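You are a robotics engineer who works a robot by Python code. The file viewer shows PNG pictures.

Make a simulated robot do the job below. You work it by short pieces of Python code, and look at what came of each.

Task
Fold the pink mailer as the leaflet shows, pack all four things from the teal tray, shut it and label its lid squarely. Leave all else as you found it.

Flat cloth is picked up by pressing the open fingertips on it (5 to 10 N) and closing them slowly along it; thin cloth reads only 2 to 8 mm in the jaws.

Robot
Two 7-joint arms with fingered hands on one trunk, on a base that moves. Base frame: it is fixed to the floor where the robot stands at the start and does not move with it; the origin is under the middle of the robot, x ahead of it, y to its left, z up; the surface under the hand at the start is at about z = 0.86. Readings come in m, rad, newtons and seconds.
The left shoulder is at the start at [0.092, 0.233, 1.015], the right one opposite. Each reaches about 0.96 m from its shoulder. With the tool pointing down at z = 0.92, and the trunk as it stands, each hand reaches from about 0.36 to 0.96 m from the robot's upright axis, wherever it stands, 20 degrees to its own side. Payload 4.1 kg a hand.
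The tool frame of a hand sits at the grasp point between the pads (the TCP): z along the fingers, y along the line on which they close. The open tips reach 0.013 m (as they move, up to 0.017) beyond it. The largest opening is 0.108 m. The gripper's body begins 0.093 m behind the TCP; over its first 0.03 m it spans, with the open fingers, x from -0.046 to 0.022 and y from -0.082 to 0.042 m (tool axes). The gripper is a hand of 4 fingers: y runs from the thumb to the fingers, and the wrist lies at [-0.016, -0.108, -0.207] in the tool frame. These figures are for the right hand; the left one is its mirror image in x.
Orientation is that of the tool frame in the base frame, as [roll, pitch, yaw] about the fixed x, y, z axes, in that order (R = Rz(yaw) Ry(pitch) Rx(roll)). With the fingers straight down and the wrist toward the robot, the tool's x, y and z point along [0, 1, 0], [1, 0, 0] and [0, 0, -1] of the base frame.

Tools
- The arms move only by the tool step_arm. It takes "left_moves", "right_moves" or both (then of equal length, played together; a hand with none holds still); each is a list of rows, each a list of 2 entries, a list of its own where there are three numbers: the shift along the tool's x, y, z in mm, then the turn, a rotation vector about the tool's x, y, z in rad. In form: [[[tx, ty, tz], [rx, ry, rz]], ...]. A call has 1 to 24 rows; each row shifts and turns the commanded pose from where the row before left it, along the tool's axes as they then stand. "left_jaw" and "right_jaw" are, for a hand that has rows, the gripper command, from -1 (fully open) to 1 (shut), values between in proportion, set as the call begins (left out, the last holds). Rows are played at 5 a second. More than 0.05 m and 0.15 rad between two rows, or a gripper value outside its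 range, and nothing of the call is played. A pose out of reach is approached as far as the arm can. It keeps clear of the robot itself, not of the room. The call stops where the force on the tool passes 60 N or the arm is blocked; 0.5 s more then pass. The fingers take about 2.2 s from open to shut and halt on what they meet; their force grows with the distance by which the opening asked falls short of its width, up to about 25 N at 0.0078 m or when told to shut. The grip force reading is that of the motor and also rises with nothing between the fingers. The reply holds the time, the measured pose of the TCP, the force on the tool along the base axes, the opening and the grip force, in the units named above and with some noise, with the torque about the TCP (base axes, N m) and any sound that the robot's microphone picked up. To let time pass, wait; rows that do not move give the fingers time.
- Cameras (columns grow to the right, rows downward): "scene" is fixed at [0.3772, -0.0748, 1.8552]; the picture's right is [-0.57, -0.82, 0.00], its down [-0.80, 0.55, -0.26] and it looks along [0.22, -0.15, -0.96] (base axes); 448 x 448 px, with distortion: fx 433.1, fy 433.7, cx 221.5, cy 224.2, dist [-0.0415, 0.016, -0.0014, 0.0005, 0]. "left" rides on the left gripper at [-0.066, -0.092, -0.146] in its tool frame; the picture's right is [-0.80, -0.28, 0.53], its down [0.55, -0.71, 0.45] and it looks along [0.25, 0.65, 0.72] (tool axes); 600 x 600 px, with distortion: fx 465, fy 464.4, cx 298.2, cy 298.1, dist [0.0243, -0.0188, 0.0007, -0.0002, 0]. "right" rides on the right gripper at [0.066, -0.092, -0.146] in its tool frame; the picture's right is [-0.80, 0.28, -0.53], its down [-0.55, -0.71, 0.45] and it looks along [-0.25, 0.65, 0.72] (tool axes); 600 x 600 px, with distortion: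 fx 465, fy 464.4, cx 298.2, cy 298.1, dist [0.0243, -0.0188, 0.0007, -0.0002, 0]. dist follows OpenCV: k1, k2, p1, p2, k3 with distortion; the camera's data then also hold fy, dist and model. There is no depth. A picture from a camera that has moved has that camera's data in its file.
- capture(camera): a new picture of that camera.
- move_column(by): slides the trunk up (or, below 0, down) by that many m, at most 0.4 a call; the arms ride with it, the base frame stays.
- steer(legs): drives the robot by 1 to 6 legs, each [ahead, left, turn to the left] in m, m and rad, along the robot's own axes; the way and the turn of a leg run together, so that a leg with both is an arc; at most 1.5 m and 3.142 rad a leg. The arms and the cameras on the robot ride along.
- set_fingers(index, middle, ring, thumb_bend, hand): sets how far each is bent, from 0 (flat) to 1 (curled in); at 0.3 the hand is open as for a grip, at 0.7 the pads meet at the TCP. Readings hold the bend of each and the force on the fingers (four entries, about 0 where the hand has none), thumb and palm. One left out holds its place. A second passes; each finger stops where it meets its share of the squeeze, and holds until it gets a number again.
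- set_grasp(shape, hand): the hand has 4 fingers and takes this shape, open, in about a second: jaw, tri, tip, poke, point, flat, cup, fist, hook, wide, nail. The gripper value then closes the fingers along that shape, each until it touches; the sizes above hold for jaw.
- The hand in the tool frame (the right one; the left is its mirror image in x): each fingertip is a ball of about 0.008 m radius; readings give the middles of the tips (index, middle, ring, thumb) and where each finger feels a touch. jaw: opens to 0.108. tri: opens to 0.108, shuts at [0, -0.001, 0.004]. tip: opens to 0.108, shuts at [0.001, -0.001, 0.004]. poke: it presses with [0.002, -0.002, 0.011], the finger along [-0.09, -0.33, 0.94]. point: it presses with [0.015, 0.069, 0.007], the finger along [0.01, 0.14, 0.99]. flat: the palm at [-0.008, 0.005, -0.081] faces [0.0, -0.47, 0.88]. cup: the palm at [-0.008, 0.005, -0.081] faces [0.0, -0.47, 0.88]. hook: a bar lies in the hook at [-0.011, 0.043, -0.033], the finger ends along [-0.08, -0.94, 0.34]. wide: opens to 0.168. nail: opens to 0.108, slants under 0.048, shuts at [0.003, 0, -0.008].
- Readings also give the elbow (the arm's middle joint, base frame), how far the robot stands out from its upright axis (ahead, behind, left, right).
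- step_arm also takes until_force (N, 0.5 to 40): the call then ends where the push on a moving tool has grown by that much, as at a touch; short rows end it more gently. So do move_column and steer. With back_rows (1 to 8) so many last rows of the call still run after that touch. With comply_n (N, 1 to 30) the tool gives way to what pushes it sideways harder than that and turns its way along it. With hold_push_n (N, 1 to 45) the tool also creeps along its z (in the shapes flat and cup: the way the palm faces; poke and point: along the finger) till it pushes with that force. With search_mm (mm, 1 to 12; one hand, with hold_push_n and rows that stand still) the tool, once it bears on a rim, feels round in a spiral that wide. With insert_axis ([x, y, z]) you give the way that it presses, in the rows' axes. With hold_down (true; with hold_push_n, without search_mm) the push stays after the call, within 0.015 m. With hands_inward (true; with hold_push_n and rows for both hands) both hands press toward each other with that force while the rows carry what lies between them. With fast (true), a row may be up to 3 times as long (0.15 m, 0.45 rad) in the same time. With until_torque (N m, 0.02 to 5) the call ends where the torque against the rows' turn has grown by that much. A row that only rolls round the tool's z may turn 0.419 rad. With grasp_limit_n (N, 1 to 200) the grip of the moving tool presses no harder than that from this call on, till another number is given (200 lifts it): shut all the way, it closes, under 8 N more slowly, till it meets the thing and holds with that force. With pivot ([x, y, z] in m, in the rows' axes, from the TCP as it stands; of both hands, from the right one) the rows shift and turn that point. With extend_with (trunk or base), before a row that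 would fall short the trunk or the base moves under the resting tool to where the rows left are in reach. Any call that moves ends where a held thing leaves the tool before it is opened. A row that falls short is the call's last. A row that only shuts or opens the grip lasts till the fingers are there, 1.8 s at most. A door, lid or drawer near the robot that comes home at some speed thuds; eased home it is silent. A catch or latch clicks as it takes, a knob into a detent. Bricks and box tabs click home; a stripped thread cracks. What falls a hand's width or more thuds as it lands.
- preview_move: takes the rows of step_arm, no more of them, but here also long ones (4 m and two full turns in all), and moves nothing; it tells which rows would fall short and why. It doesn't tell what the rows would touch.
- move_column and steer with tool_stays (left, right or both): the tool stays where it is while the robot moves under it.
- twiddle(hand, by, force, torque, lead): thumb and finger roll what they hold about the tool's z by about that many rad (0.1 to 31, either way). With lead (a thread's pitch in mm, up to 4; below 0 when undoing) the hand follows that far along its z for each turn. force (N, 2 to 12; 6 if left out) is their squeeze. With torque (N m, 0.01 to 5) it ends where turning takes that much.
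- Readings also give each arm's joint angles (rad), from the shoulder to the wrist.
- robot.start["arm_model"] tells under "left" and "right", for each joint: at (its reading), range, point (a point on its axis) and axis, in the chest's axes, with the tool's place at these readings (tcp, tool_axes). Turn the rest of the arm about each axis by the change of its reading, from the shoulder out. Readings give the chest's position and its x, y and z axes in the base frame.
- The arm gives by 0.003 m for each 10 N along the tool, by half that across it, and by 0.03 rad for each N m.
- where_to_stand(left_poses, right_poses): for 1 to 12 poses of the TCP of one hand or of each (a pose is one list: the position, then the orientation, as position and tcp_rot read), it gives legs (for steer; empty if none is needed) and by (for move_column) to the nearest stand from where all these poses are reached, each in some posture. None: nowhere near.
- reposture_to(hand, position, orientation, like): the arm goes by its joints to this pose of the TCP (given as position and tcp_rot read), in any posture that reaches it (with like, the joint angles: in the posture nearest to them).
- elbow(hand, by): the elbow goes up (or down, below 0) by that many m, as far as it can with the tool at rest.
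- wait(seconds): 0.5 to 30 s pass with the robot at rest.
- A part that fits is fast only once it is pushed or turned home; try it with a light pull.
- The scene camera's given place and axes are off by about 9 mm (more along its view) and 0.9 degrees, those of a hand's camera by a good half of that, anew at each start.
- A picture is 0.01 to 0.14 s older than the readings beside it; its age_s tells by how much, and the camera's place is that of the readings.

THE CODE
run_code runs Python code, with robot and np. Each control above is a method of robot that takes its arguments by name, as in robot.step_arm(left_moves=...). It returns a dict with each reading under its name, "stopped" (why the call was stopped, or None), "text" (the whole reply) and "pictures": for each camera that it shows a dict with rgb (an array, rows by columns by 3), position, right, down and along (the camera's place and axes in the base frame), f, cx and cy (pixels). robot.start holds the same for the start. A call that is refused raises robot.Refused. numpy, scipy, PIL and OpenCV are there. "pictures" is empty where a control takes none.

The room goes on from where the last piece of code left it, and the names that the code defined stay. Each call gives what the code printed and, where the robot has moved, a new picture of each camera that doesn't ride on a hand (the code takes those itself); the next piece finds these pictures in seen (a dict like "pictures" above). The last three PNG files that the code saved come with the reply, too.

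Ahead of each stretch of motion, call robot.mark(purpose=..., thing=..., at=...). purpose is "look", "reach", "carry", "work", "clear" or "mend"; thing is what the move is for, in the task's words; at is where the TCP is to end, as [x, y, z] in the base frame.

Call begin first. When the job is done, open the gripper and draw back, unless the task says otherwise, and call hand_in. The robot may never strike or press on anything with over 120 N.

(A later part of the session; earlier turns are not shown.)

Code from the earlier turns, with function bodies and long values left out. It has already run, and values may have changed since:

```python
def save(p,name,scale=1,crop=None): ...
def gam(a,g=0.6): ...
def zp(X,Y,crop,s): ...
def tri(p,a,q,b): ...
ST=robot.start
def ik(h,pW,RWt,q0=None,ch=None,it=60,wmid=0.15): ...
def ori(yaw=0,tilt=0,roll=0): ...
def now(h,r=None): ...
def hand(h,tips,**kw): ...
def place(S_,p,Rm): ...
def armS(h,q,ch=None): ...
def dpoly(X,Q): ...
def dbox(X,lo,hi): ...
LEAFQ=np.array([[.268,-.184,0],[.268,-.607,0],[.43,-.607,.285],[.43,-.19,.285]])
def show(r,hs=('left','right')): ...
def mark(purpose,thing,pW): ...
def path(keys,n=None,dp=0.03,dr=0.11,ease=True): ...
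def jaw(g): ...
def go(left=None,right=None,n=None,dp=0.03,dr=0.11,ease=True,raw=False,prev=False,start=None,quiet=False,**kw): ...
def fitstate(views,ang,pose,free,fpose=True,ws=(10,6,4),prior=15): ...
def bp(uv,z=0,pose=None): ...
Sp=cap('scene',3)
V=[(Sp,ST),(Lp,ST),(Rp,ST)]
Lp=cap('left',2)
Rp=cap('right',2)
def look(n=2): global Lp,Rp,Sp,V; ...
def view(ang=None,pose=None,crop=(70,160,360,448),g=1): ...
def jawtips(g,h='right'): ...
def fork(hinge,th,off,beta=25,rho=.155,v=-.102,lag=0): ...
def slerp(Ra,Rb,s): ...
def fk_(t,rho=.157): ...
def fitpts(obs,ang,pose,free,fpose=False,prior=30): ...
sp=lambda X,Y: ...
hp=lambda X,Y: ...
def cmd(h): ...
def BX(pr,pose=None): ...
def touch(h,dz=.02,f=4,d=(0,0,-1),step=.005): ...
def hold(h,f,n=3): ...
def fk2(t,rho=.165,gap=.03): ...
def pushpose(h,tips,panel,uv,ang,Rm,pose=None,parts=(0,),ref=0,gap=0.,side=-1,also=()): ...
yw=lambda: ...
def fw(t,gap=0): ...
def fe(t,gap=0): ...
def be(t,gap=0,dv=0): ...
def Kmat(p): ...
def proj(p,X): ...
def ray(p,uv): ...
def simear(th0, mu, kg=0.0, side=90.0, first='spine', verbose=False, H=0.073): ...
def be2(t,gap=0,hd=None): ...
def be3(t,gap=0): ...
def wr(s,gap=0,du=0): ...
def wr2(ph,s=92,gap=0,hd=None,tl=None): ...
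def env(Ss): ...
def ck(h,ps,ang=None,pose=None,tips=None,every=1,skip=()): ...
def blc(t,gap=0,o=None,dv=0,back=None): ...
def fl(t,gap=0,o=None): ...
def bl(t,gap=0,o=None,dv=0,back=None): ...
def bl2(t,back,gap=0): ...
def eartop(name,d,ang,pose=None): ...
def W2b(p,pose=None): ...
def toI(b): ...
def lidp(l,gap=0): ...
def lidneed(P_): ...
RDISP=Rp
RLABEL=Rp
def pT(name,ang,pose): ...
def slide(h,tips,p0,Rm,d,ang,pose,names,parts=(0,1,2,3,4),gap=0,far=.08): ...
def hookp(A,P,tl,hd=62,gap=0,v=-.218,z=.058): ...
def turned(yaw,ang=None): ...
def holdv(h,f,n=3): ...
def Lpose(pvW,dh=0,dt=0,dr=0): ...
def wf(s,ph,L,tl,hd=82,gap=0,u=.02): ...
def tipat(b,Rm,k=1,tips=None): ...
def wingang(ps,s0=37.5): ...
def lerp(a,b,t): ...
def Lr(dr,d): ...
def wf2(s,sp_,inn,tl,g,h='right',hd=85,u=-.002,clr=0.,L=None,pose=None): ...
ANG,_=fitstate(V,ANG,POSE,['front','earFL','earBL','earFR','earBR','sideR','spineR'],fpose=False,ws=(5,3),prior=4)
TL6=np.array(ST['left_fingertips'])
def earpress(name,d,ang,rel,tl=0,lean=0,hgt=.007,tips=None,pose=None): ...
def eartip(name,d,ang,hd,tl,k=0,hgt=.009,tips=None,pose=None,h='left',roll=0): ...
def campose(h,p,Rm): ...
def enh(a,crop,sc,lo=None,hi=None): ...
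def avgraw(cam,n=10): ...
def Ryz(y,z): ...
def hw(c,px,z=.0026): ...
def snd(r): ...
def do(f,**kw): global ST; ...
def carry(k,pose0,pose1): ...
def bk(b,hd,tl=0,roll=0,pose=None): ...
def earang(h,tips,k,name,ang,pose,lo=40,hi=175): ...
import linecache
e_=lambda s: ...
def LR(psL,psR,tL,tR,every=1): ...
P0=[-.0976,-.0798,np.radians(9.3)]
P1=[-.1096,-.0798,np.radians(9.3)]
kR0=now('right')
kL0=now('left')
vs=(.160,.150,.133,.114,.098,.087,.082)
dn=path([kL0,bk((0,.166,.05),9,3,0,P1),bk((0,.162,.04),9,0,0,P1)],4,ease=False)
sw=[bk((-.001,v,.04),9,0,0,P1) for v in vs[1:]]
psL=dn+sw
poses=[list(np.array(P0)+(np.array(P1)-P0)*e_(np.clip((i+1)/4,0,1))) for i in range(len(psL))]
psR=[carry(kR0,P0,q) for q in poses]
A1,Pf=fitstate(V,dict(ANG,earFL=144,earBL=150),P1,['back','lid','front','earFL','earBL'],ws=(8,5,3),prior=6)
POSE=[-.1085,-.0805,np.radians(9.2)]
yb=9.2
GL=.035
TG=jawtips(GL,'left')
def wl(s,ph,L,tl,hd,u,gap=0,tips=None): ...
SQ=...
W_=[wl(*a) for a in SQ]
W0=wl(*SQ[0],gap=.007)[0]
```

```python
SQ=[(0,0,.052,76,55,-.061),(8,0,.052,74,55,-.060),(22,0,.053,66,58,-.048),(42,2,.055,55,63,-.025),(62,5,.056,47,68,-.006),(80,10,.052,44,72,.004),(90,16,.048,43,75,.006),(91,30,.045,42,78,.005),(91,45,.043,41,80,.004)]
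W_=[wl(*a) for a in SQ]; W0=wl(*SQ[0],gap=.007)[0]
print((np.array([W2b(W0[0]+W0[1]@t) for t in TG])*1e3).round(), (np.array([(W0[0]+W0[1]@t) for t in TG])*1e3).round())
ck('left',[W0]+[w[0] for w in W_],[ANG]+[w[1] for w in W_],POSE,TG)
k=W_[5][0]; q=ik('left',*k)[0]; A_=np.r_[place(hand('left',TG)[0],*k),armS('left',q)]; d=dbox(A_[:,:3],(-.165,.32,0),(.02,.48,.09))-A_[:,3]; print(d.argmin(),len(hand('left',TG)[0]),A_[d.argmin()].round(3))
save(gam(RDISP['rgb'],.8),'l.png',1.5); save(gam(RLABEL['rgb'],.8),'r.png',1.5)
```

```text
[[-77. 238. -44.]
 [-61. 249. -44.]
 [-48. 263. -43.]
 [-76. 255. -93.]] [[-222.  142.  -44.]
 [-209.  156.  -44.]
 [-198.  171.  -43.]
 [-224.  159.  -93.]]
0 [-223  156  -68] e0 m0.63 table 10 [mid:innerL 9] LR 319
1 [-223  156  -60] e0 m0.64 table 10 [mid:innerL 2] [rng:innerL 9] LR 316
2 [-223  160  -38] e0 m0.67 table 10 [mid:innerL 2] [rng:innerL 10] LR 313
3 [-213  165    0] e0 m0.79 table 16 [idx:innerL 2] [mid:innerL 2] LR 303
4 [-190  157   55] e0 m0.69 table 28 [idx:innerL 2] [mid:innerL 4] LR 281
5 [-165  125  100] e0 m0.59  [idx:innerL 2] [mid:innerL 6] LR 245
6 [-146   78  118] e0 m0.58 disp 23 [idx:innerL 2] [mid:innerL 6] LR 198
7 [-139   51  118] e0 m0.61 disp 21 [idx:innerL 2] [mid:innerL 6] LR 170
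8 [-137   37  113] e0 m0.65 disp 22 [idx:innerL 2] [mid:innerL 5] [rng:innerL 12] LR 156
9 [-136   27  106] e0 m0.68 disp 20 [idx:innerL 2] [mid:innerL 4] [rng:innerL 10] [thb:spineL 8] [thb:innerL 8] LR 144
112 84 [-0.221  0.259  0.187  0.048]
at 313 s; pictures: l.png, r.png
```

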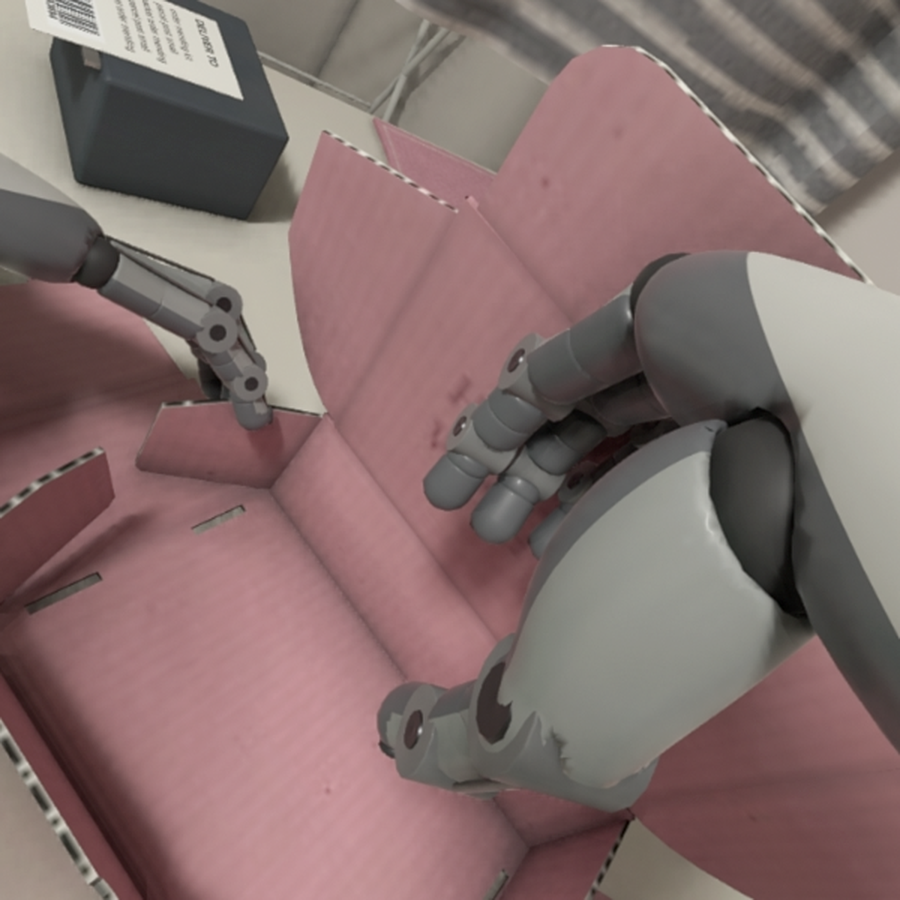

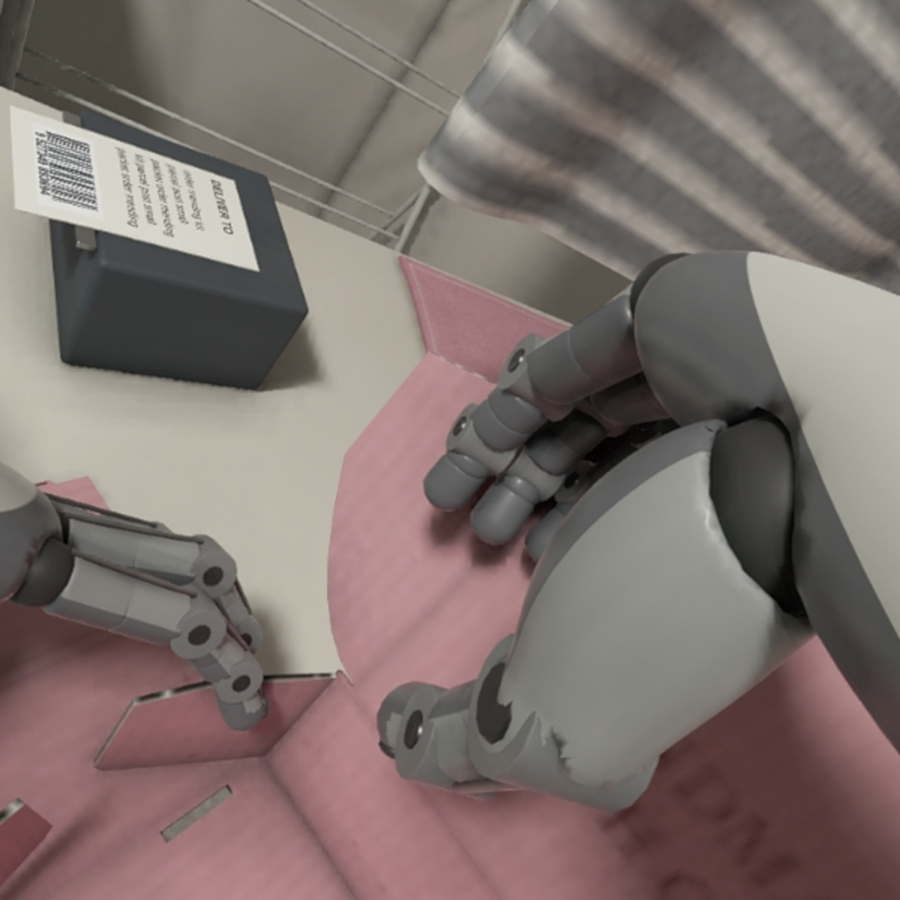

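```python
aS=avgraw('scene',12); save(enh(aS,(0,310,100,420),9,lo=0,hi=255),'s.png')
```

```text
at 313 s; pictures: s.png
```

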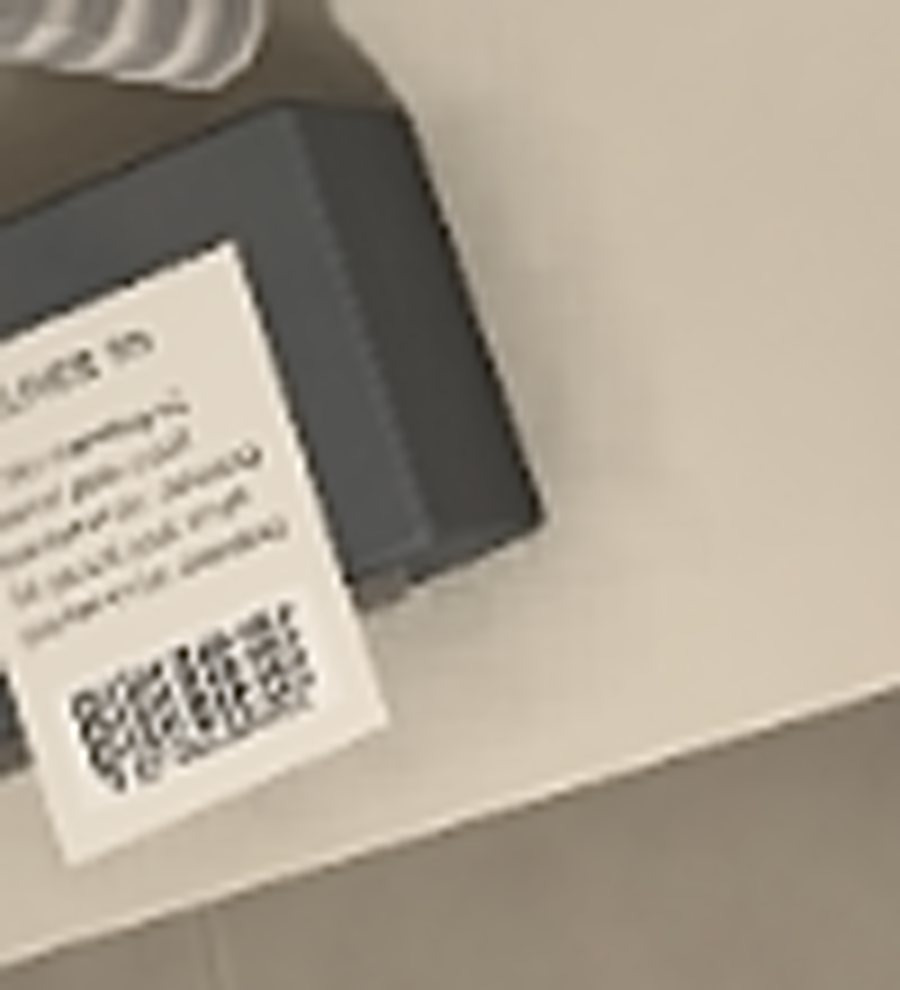

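```python
z9=lambda X,Y: zp(X,Y,(0,310),9)
for nm,s_,r_,d_ in (('A',(70,868),(10,106),None),('B',(391,724),(15,209),(30,31)),('C',(232,240),(259,270),(242,98)),('dtop_far',(288,105),(308,312),(288,137)),('dtop_near',(430,548),(97,266),(100,92)),('dbot_near',(545,522),(61,361),(76,181)),('dbot_far',(411,118),(260,388),(247,218))):
    a,e=tri(Sp,z9(*s_),RLABEL,hp(*r_)); print(nm,(a*1e3).round(1),round(e*1e3,1),end=' ')
    if d_: a,e=tri(Sp,z9(*s_),RDISP,hp(*d_)); print((a*1e3).round(1),round(e*1e3,1),end='')
    print()
```

```text
A [-163.9  401.1   71.9] 0.8 
B [-154.6  325.6   71.5] 0.8 [-154.   326.1   70.1] 2.1
C [-40.5 339.   73.5] 0.1 [-40.5 338.8  74.1] 0.1
dtop_far [-12.9 321.1  71. ] 1.9 [-13.1 320.6  72.4] 2.0
dtop_near [-119.6  311.4   66. ] 1.1 [-118.7  314.    59. ] 2.1
dbot_near [-119.   309.    -1.1] 0.5 [-118.2  308.5   -0.1] 1.2
dbot_far [-13.6 317.7   5.8] 2.8 [-13.4 318.6   4. ] 2.6
at 313 s; pictures: none, as the robot has not moved
```

```python
def env(Ss):
    X,r=Ss[:,:3],Ss[:,3]
    return dict(leaf=(dpoly(X,LEAFQ)-r).min(),cloth=(dbox(X,(-.045,.255,.18),(.48,.7,1.))-r).min(),table=(dbox(X,(-.18,-1,-.2),(.48,.55,0))-r).min(),tray=(dbox(X,(-.165,-.62,0),(.075,-.305,.02))-r).min(),disp=(dbox(X,(-.165,.308,0),(-.01,.45,.075))-r).min())
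jawW=lambda g: float(np.clip(1-2*g/.168,-1,1))
bo=[bk((-.002,v,.04),9,0) for v in (.087,.098,.113,.130,.148)]
keys=[bo[-1],(np.array([-.168,.122,.052]),ori(3,18)),(np.array([-.238,.182,.04]),ori(-20,45)),(np.array([-.258,.200,-.025]),ori(-38,66)),(W0[0]+[-.018,.020,.003],lerp((W0[0],ori(-38,66)),W0,.8)[1]),W0]
apL=path(keys,19); ck('left',apL,ANG,POSE,TG,every=1)
kR0=now('right'); pb=W2b(kR0[0]); print(pb)
HB_R=bk((-.002,-.040,.022),90,0)
keysR=[kR0,(kR0[0]+[0,0,.03],kR0[1]),(bp((-.004,-.106),.094),kR0[1]),(bp((-.003,-.072),.100),lerp(kR0,HB_R,.6)[1]),(bp((-.002,-.044),.085),HB_R[1]),(bp((-.002,-.040),.05),HB_R[1]),HB_R]
apR=[kR0]*2+path(keysR,17); ck('right',apR,ANG,POSE,jawtips(.04),every=1)
```

```text
0 [-138   74   43] e0 m0.16 table 31 LR 154
1 [-143   84   46] e0 m0.22 table 32 LR 173
2 [-150   96   48] e0 m0.25 table 34 LR 194
3 [-157  107   51] e0 m0.20 table 34 LR 219
4 [-166  120   52] e0 m0.16 table 35 LR 243
5 [-177  132   52] e0 m0.13 table 36 LR 256
6 [-191  144   51] e0 m0.11  LR 270
7 [-206  157   49] e0 m0.13  LR 285
8 [-221  168   46] e0 m0.18  LR 300
9 [-233  178   42] e0 m0.25  LR 314
10 [-241  184   38] e0 m0.33  LR 324
11 [-247  190   27] e0 m0.44  LR 333
12 [-253  195   11] e0 m0.55  LR 342
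13 [-257  199   -6] e0 m0.61  LR 350
14 [-258  200  -23] e0 m0.66  LR 352
15 [-254  194  -44] e0 m0.73  LR 352
16 [-244  180  -62] e0 m0.76 table 31 LR 345
17 [-234  168  -67] e0 m0.75 table 22 LR 333
18 [-223  156  -68] e0 m0.73 table 10 [mid:innerL 9] LR 319
[-0.0082 -0.1072  0.035 ]
0 [ -99 -188   35] e0 m0.14 table 23 [thb:sideR 10] [thb:spineR 10] LR 88
1 [ -99 -188   35] e0 m0.17 table 23 [thb:sideR 10] [thb:spineR 10] LR 88
2 [ -99 -188   42] e0 m0.18 table 30 [thb:sideR 10] [thb:spineR 11] LR 85
3 [ -99 -188   50] e0 m0.20 table 38 [thb:sideR 10] LR 81
4 [ -99 -188   60] e0 m0.22  [thb:sideR 10] LR 78
5 [ -99 -188   71] e0 m0.24  [thb:sideR 10] [thb:spineR 11] LR 75
6 [ -97 -187   85] e0 m0.27  [thb:sideR 11] [thb:spineR 11] LR 73
7 [ -96 -186   94] e0 m0.29  LR 72
8 [ -97 -176   98] e0 m0.32  LR 65
9 [ -99 -159  100] e0 m0.34  LR 55
10 [-101 -144   99] e0 m0.36  LR 49
11 [-103 -130   92] e0 m0.38  LR 45
12 [-104 -124   83] e0 m0.39  LR 44
13 [-104 -122   71] e0 m0.41  LR 46
14 [-104 -121   58] e0 m0.43  LR 47
15 [-104 -120   47] e0 m0.44 table 35 LR 49
16 [-104 -120   37] e0 m0.46 table 25 LR 51
17 [-104 -120   29] e0 m0.47 table 17 LR 54
18 [-104 -120   22] e0 m0.49 table 10 [idx:base 8] [mid:base 8] [thb:base 9] LR 55
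at 313 s; pictures: none, as the robot has not moved
```

```python
mark('reach','pink mailer (left wing, from below)',W0[0])
r=go(left=bo,raw=True,quiet=True); print(r['stopped'])
r=go(left=apL,right=apR,raw=True,start={'left':bo[-1]},left_jaw=jawW(GL),right_jaw=jaw(.04),grasp_limit_n=200)
print(r['left_fingertips'])
look(2); A1,Pf=fitstate(V,dict(ANG,earFL=84,earBL=84),POSE,['back','lid','front','earFL','earBL'],ws=(8,5,3),prior=6); view(A1,Pf)
```

```text
None
t 319.3 stopped: None
left W [-223.7  158.8  -67.5] y [ 0.17  -0.179  0.969] z [ 0.68  -0.691 -0.247] F [-0.5  0.   0.2] gap 0.035 ff [0.0, 0.1, 0.0, 0.1, 0.1, 0.0] q [-0.28  0.31 -0.24  1.34 -0.43  1.18  0.64]
right W [-102.9 -118.5   19.7] y [-0.162  0.987 -0.001] z [-0.004 -0.001 -1.   ] F [-0.9 -0.9 -0.8] gap 0.0414 ff [0.1, 0.0, 0.0, 0.1, 0.1, 0.1] q [ 1.58  0.78 -2.24  1.66 -0.12  0.39  1.28]
  > left joints allow a turn about the tool's z of: [6.283, -4.014]
  > right joints allow a turn about the tool's z of: [2.967, -6.283]
[[-0.0097, 0.0248, 0.0042], [0.0087, 0.0244, 0.0032], [0.0258, 0.0261, -0.0002], [0.0021, -0.0261, 0.0031]]
n [162, 49, 18] pose [-115.4  -79.5] 8.48 {'back': '84.2±0.6', 'lid': '2.6±0.8', 'front': '91.1±0.3', 'earFL': '74.7±3.9', 'earBL': '84.4±2.8'}
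at 319 s; pictures: scene, l.png, r.png, s.png
```

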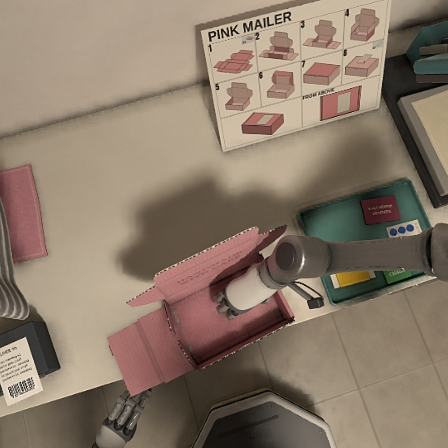

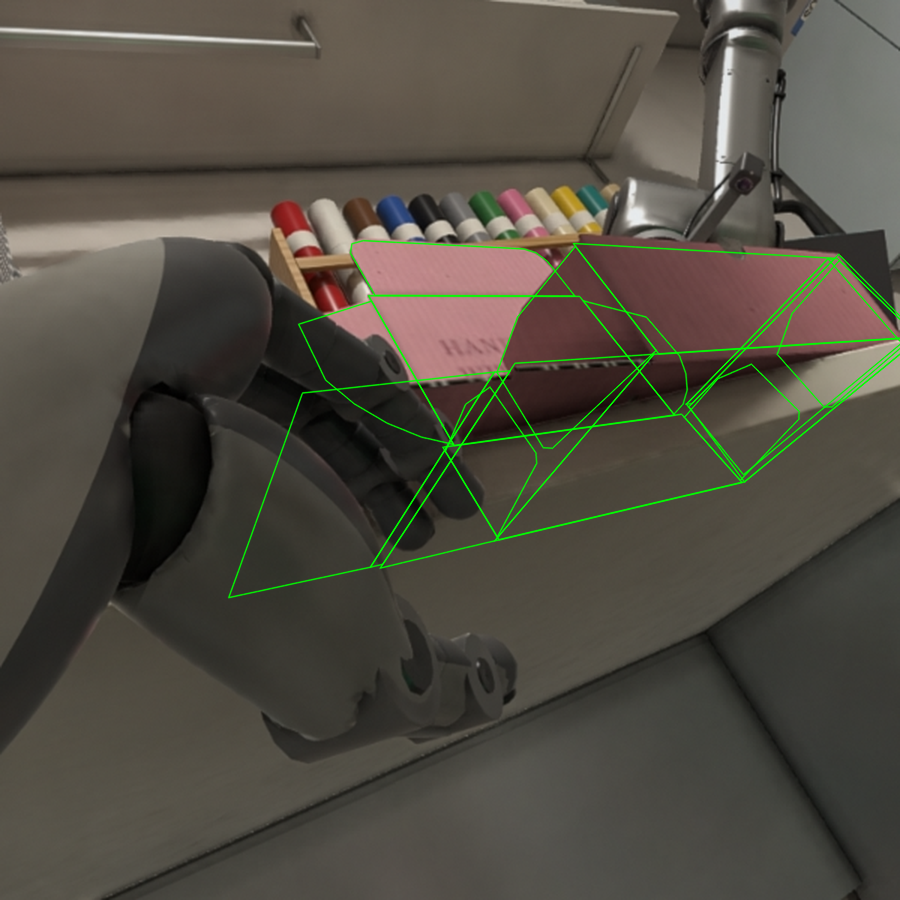

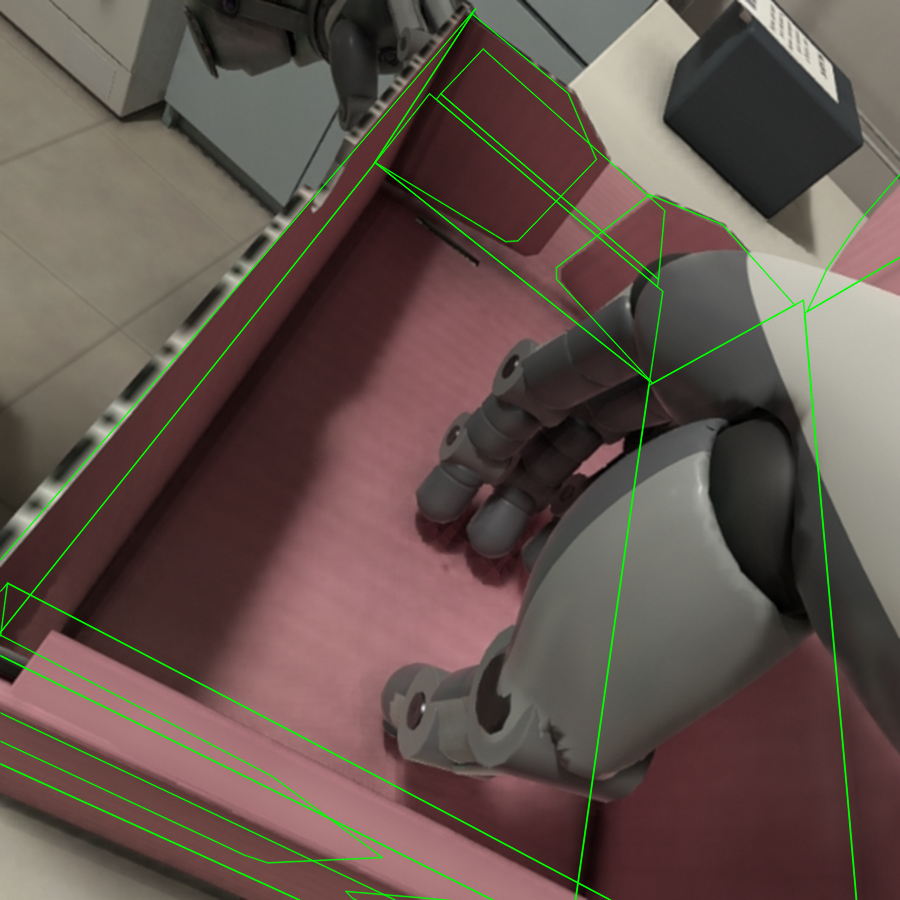

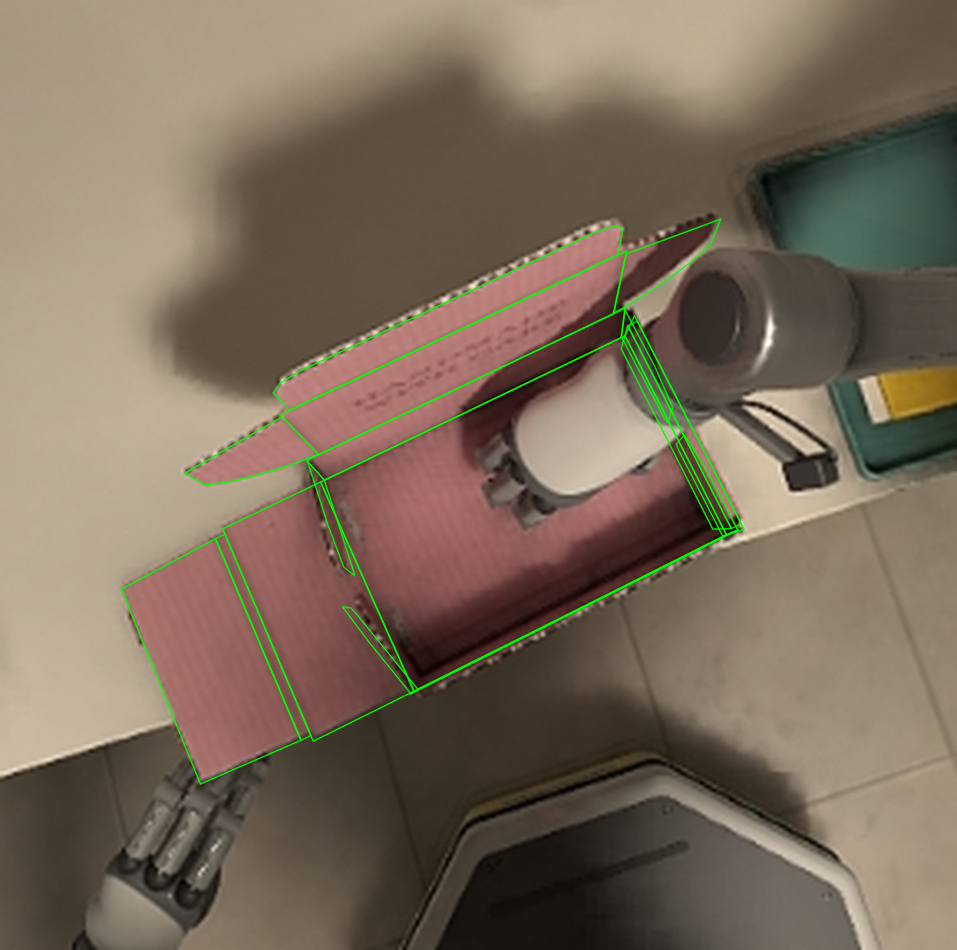

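```python
mark('work','pink mailer (hold its floor down)',now('right')[0]-[0,0,.006])
r=touch('right',dz=.018,f=5,step=.003); show(r,('right',))
r=hold('right',16,3); show(r,('right',))
obs=[(Sp,'innerL',(.0686,.2675),sp(123,585)),(Sp,'innerL',(-.0686,.2675),sp(203,780)),(Sp,'front',(-.1465,.114),sp(417,696)),(Sp,'dustL',(.2629,.169),sp(186,470)),(Sp,'dustR',(.2629,-.169),sp(718,216)),(Sp,'earFL',(-.1297,.183),sp(356,601)),
(Rp,'earFL',(-.0815,.183),hp(530,254)),(Rp,'earFL',(-.1297,.183),hp(609,160)),(Rp,'earBL',(.1297,.183),hp(657,196)),(Rp,'earBL',(.0815,.183),hp(558,275)),(Rp,'front',(-.1465,.114),hp(473,10)),(Rp,'spineR',(-.072,-.197),hp(51,631)),
(Lp,'front',(-.1465,.114),hp(575,240)),(Lp,'front',(-.1465,-.114),hp(838,254)),(Lp,'base',(-.076,.117),hp(655,358))]
A1,Pf=fitpts(obs,dict(ANG),POSE,['back','lid','front','earFL','earBL'],fpose=True); view(A1,Pf)
```

```text
t 320.6 stopped: stopped in row 4 (right hand): the force on the tool changed by as much as was asked; the commanded pose now lies on the row's line, as far along as the tool got
right W [-103.3 -119.7   15.4] y [-0.162  0.987 -0.001] z [-0.004 -0.001 -1.   ] F [ 0.2 -0.3  0.3] gap 0.0421 ff [0.1, 0.1, 0.0, 0.0, 0.0, 0.0] q [ 1.57  0.78 -2.24  1.66 -0.12  0.39  1.27]
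  > right joints allow a turn about the tool's z of: [2.967, -6.283]
  > stopped in row 4 (right hand): the force on the tool changed by as much as was asked; the commanded pose now lies on the row's line, as far along as the tool got
t 321.7 stopped: None
right W [-102.8 -117.1   17.1] y [-0.161  0.987  0.009] z [-0.007  0.008 -1.   ] F [-0.6  1.6 14.8] gap 0.0357 ff [12.0, 0.5, 0.0, 0.0, 2.8, 0.1] q [ 1.56  0.78 -2.23  1.64 -0.12  0.4   1.26]
  > right joints allow a turn about the tool's z of: [2.967, -6.283]
res [-0.9  0.1 -0.3 -0.6 -0.6 -0.5 -0.1  1.3  0.1 -1.5 -0.3 -1.2  0.1 -0.7 -1.   0.1 -0.5  0.9  1.  -0.5 -1.2 -0.9 -0.5 -0.   1.  -0.1  0.1  1.1 -0.7
  0.5] pose [-109.8  -80.3] 9.19 {'back': np.float64(84.8), 'lid': np.float64(3.4), 'front': np.float64(86.1), 'earFL': np.float64(81.8), 'earBL': np.float64(82.0)}
at 322 s; pictures: scene, l.png, r.png, s.png
```

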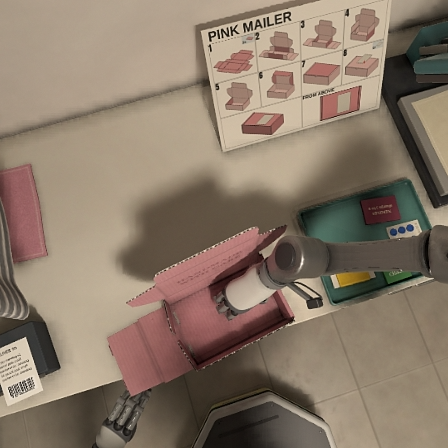

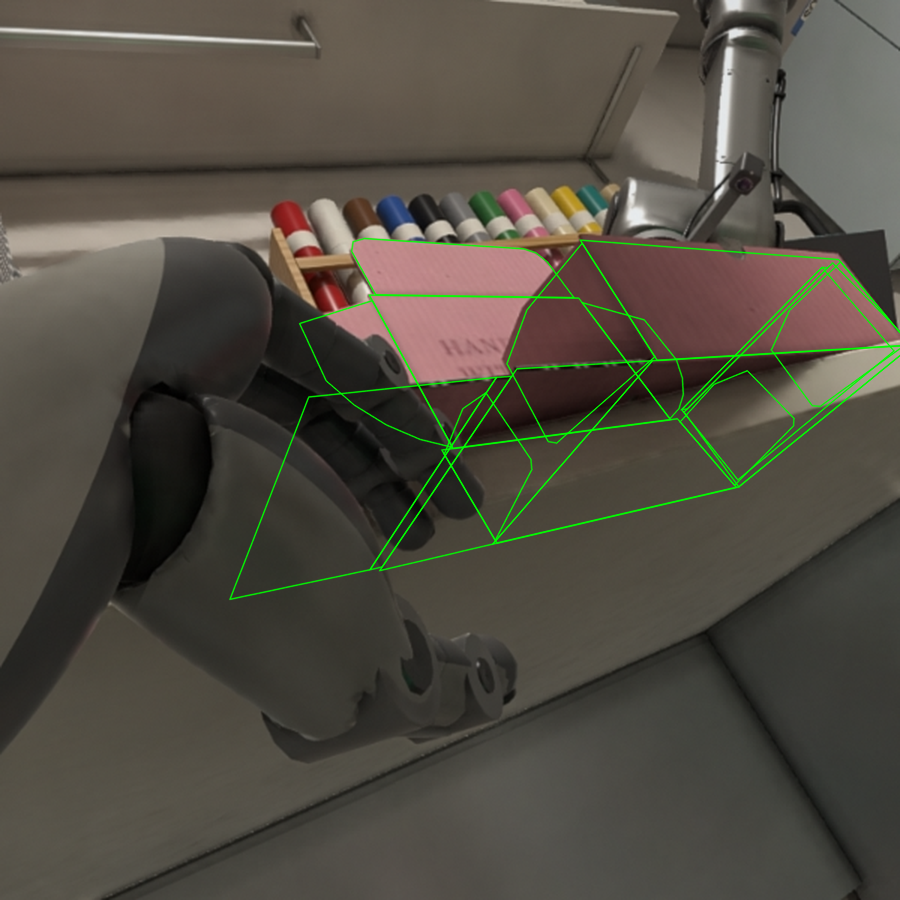

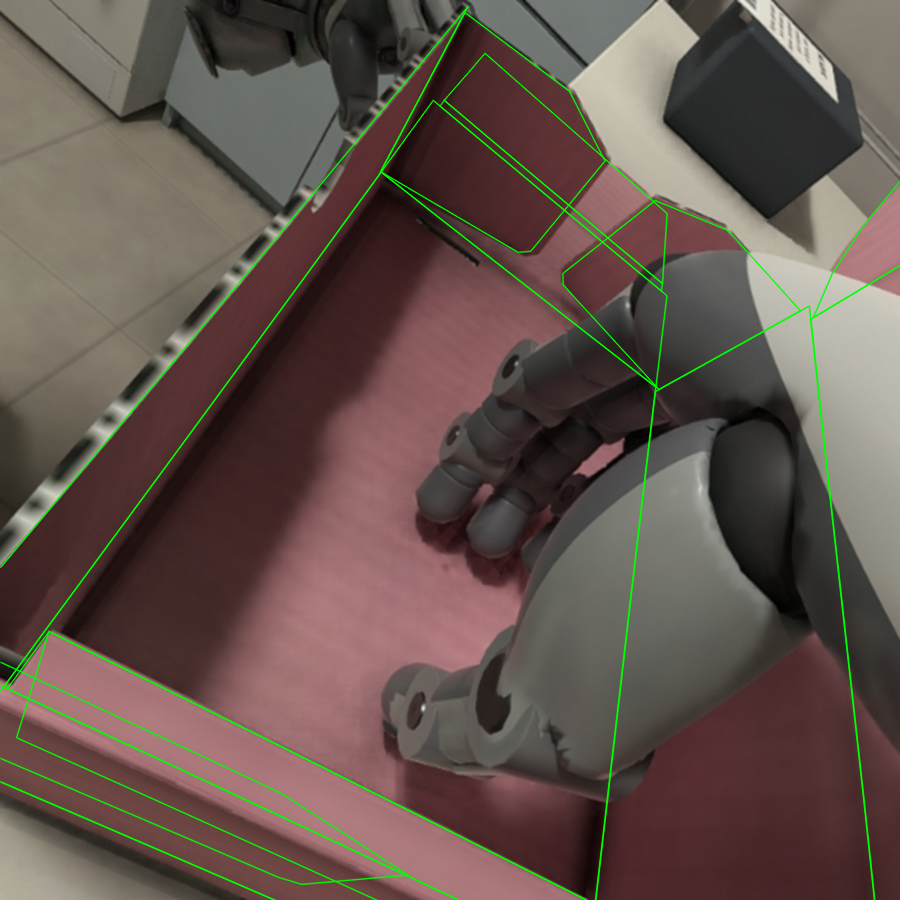

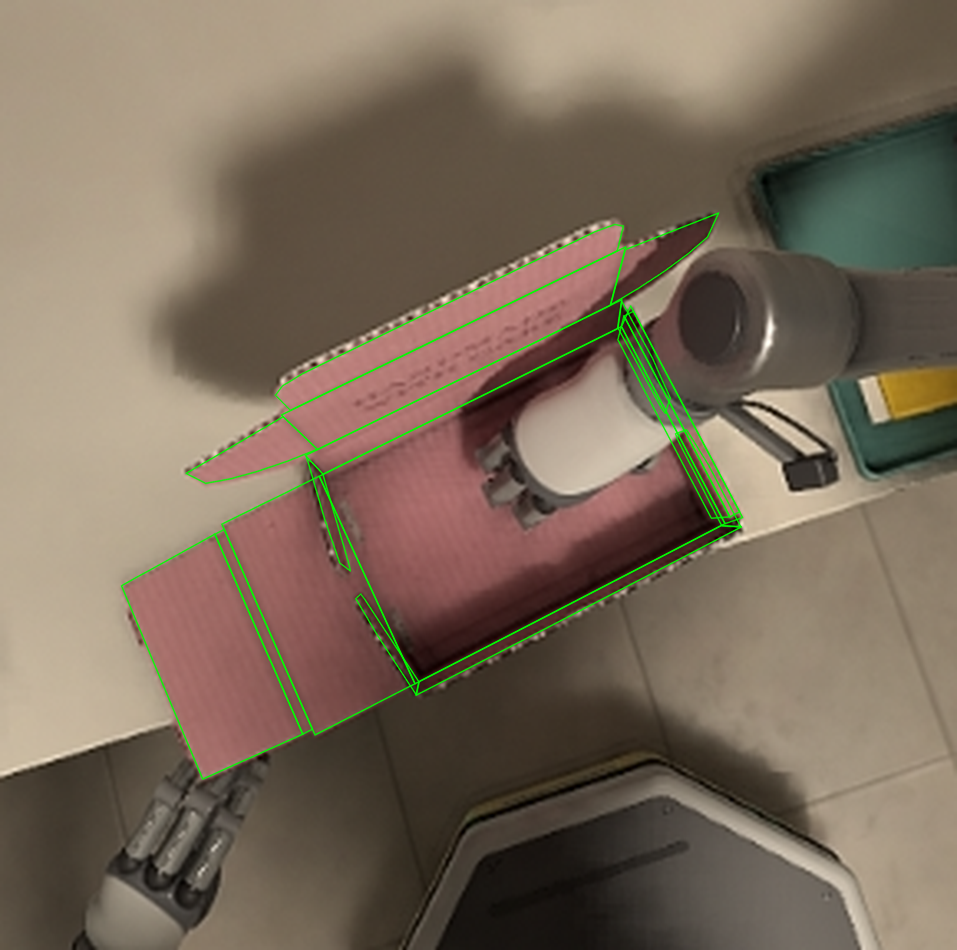

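```python
ANG.update({k:A1[k] for k in('back','lid','front','earFL','earBL')}); POSE=list(Pf); yb=np.degrees(POSE[2]); TG=np.array(ST['left_fingertips'])
W_=[wl(*a) for a in SQ]
ps=path([now('left')]+[w[0] for w in W_[:6]],17)
mark('work','pink mailer (raise the left side wall)',W_[6][0][0])
r=go(left=ps,raw=True); show(r,('right',))
def tch(h):
    p,Rm=now(h); return [None if t is None else (W2b(p+Rm@t)*1e3).round() for t in ST.get(h+'_touch',[])]
print(tch('left'))
look(2); view(W_[5][1])
```

```text
t 326.2 stopped: None
left W [-146.6   77.3  119.4] y [ 0.323 -0.641  0.697] z [ 0.316 -0.621 -0.717] F [-0.   0.7  0.3] gap 0.0343 ff [0.9, 0.1, 0.0, 0.0, 0.1, 0.0] q [ 0.22  1.   -0.67  1.97 -0.79  0.34  1.62]
  > left joints allow a turn about the tool's z of: [4.712, -2.618]
t 326.2 stopped: None
right W [-102.9 -116.9   17. ] y [-0.16   0.987  0.003] z [-0.004  0.002 -1.   ] F [-0.5  2.  15. ] gap 0.0385 ff [7.7, 1.1, 0.0, 0.0, 6.8, 0.1] q [ 1.57  0.78 -2.24  1.65 -0.12  0.39  1.27]
  > left joints allow a turn about the tool's z of: [4.712, -2.618]
[array([-15., 132., 130.]), None, None, None]
at 326 s; pictures: scene, l.png, r.png, s.png
```

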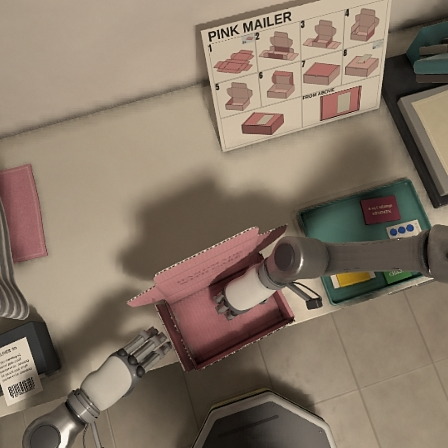

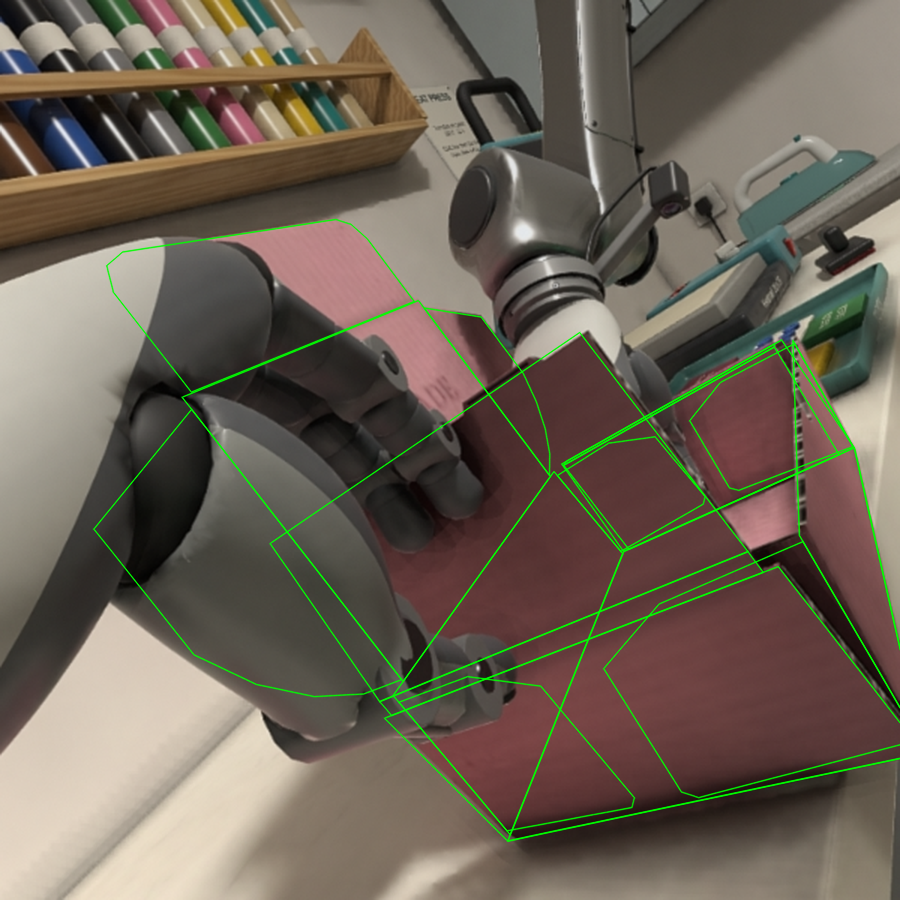

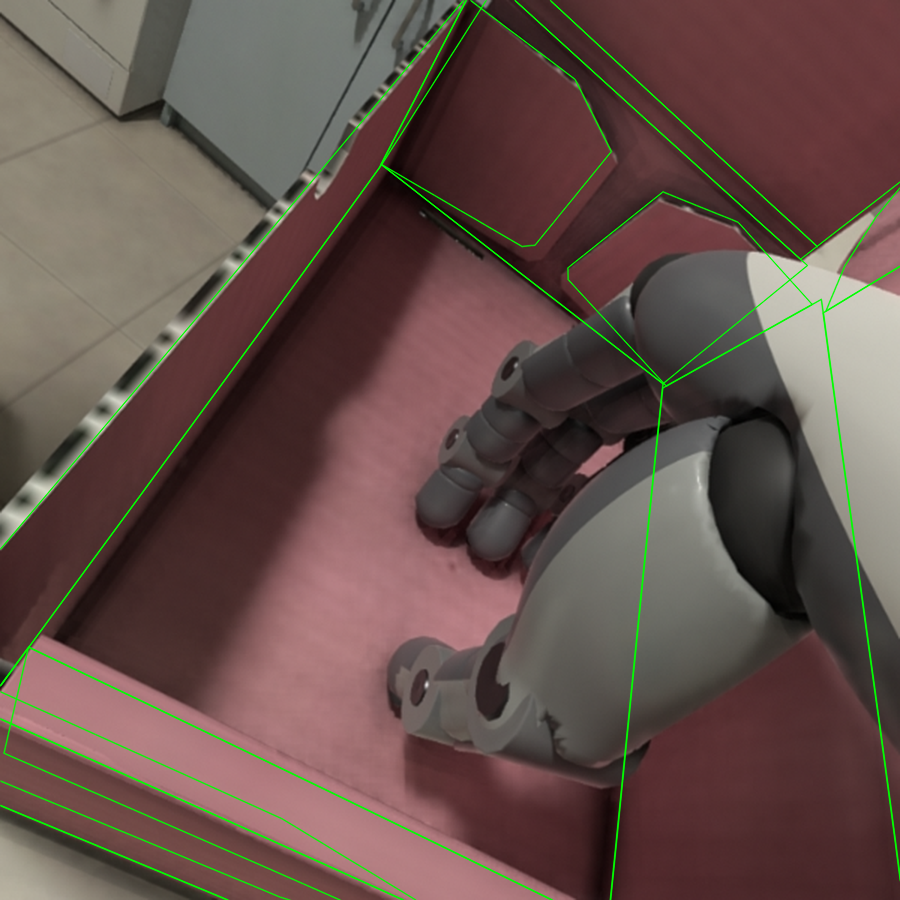

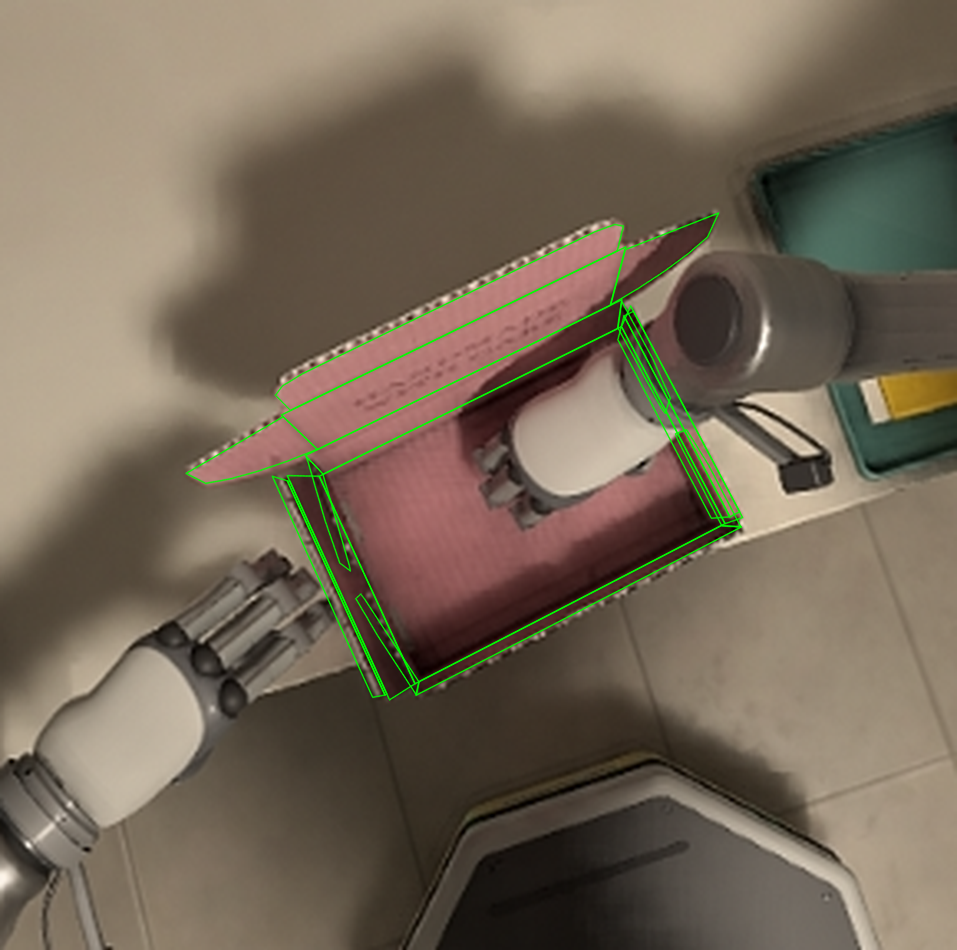

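```python
S2=[wl(*a) for a in ((90,16,.049,43,75,.005),(91,30,.046,42,78,.004),(91,45,.043,41,80,.003),(91,58,.040,39,82,.002))]
ck('left',[w[0] for w in S2],[w[1] for w in S2],POSE,TG)
ps=path([now('left')]+[w[0] for w in S2],9)
mark('work','pink mailer (fold the left inner wall over)',ps[-1][0])
r=go(left=ps,raw=True); show(r,('right',)); print(tch('left'))
look(2); view(S2[-1][1],g=.8)
```

```text
0 [-140   51  119] e0 m0.58 disp 32 [idx:innerL 2] [mid:innerL 7] LR 101
1 [-138   37  114] e0 m0.62 disp 30 [idx:innerL 2] [mid:innerL 6] [rng:innerL 12] LR 86
2 [-136   27  107] e0 m0.65 disp 29 [idx:innerL 2] [mid:innerL 5] [rng:innerL 10] [thb:spineL 8] [thb:innerL 8] LR 75
3 [-135   18   97] e0 m0.68 disp 26 [idx:innerL 2] [mid:innerL 4] [rng:innerL 9] [thb:spineL -3] [thb:sideL -3] LR 65
t 328.5 stopped: None
left W [-135.1   21.1   99.5] y [ 0.235 -0.739  0.632] z [ 0.188 -0.603 -0.775] F [-0.1  5.4  6.2] gap 0.035 ff [2.2, 0.0, 0.1, 0.0, 6.6, 0.0] q [ 0.47  0.95 -0.9   1.85 -0.83  0.4   1.7 ]
  > left joints allow a turn about the tool's z of: [6.283, -2.793]
t 328.5 stopped: None
right W [-102.9 -116.7   17. ] y [-0.16   0.987  0.001] z [-0.004 -0.    -1.   ] F [-0.1  2.4 15.2] gap 0.0385 ff [7.5, 1.1, 0.1, 0.0, 6.6, 0.0] q [ 1.57  0.78 -2.24  1.65 -0.12  0.39  1.27]
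  > left joints allow a turn about the tool's z of: [6.283, -2.793]
[array([-18.,  74., 106.]), None, None, array([-11., 118.,  74.])]
at 328 s; pictures: scene, l.png, r.png, s.png
```

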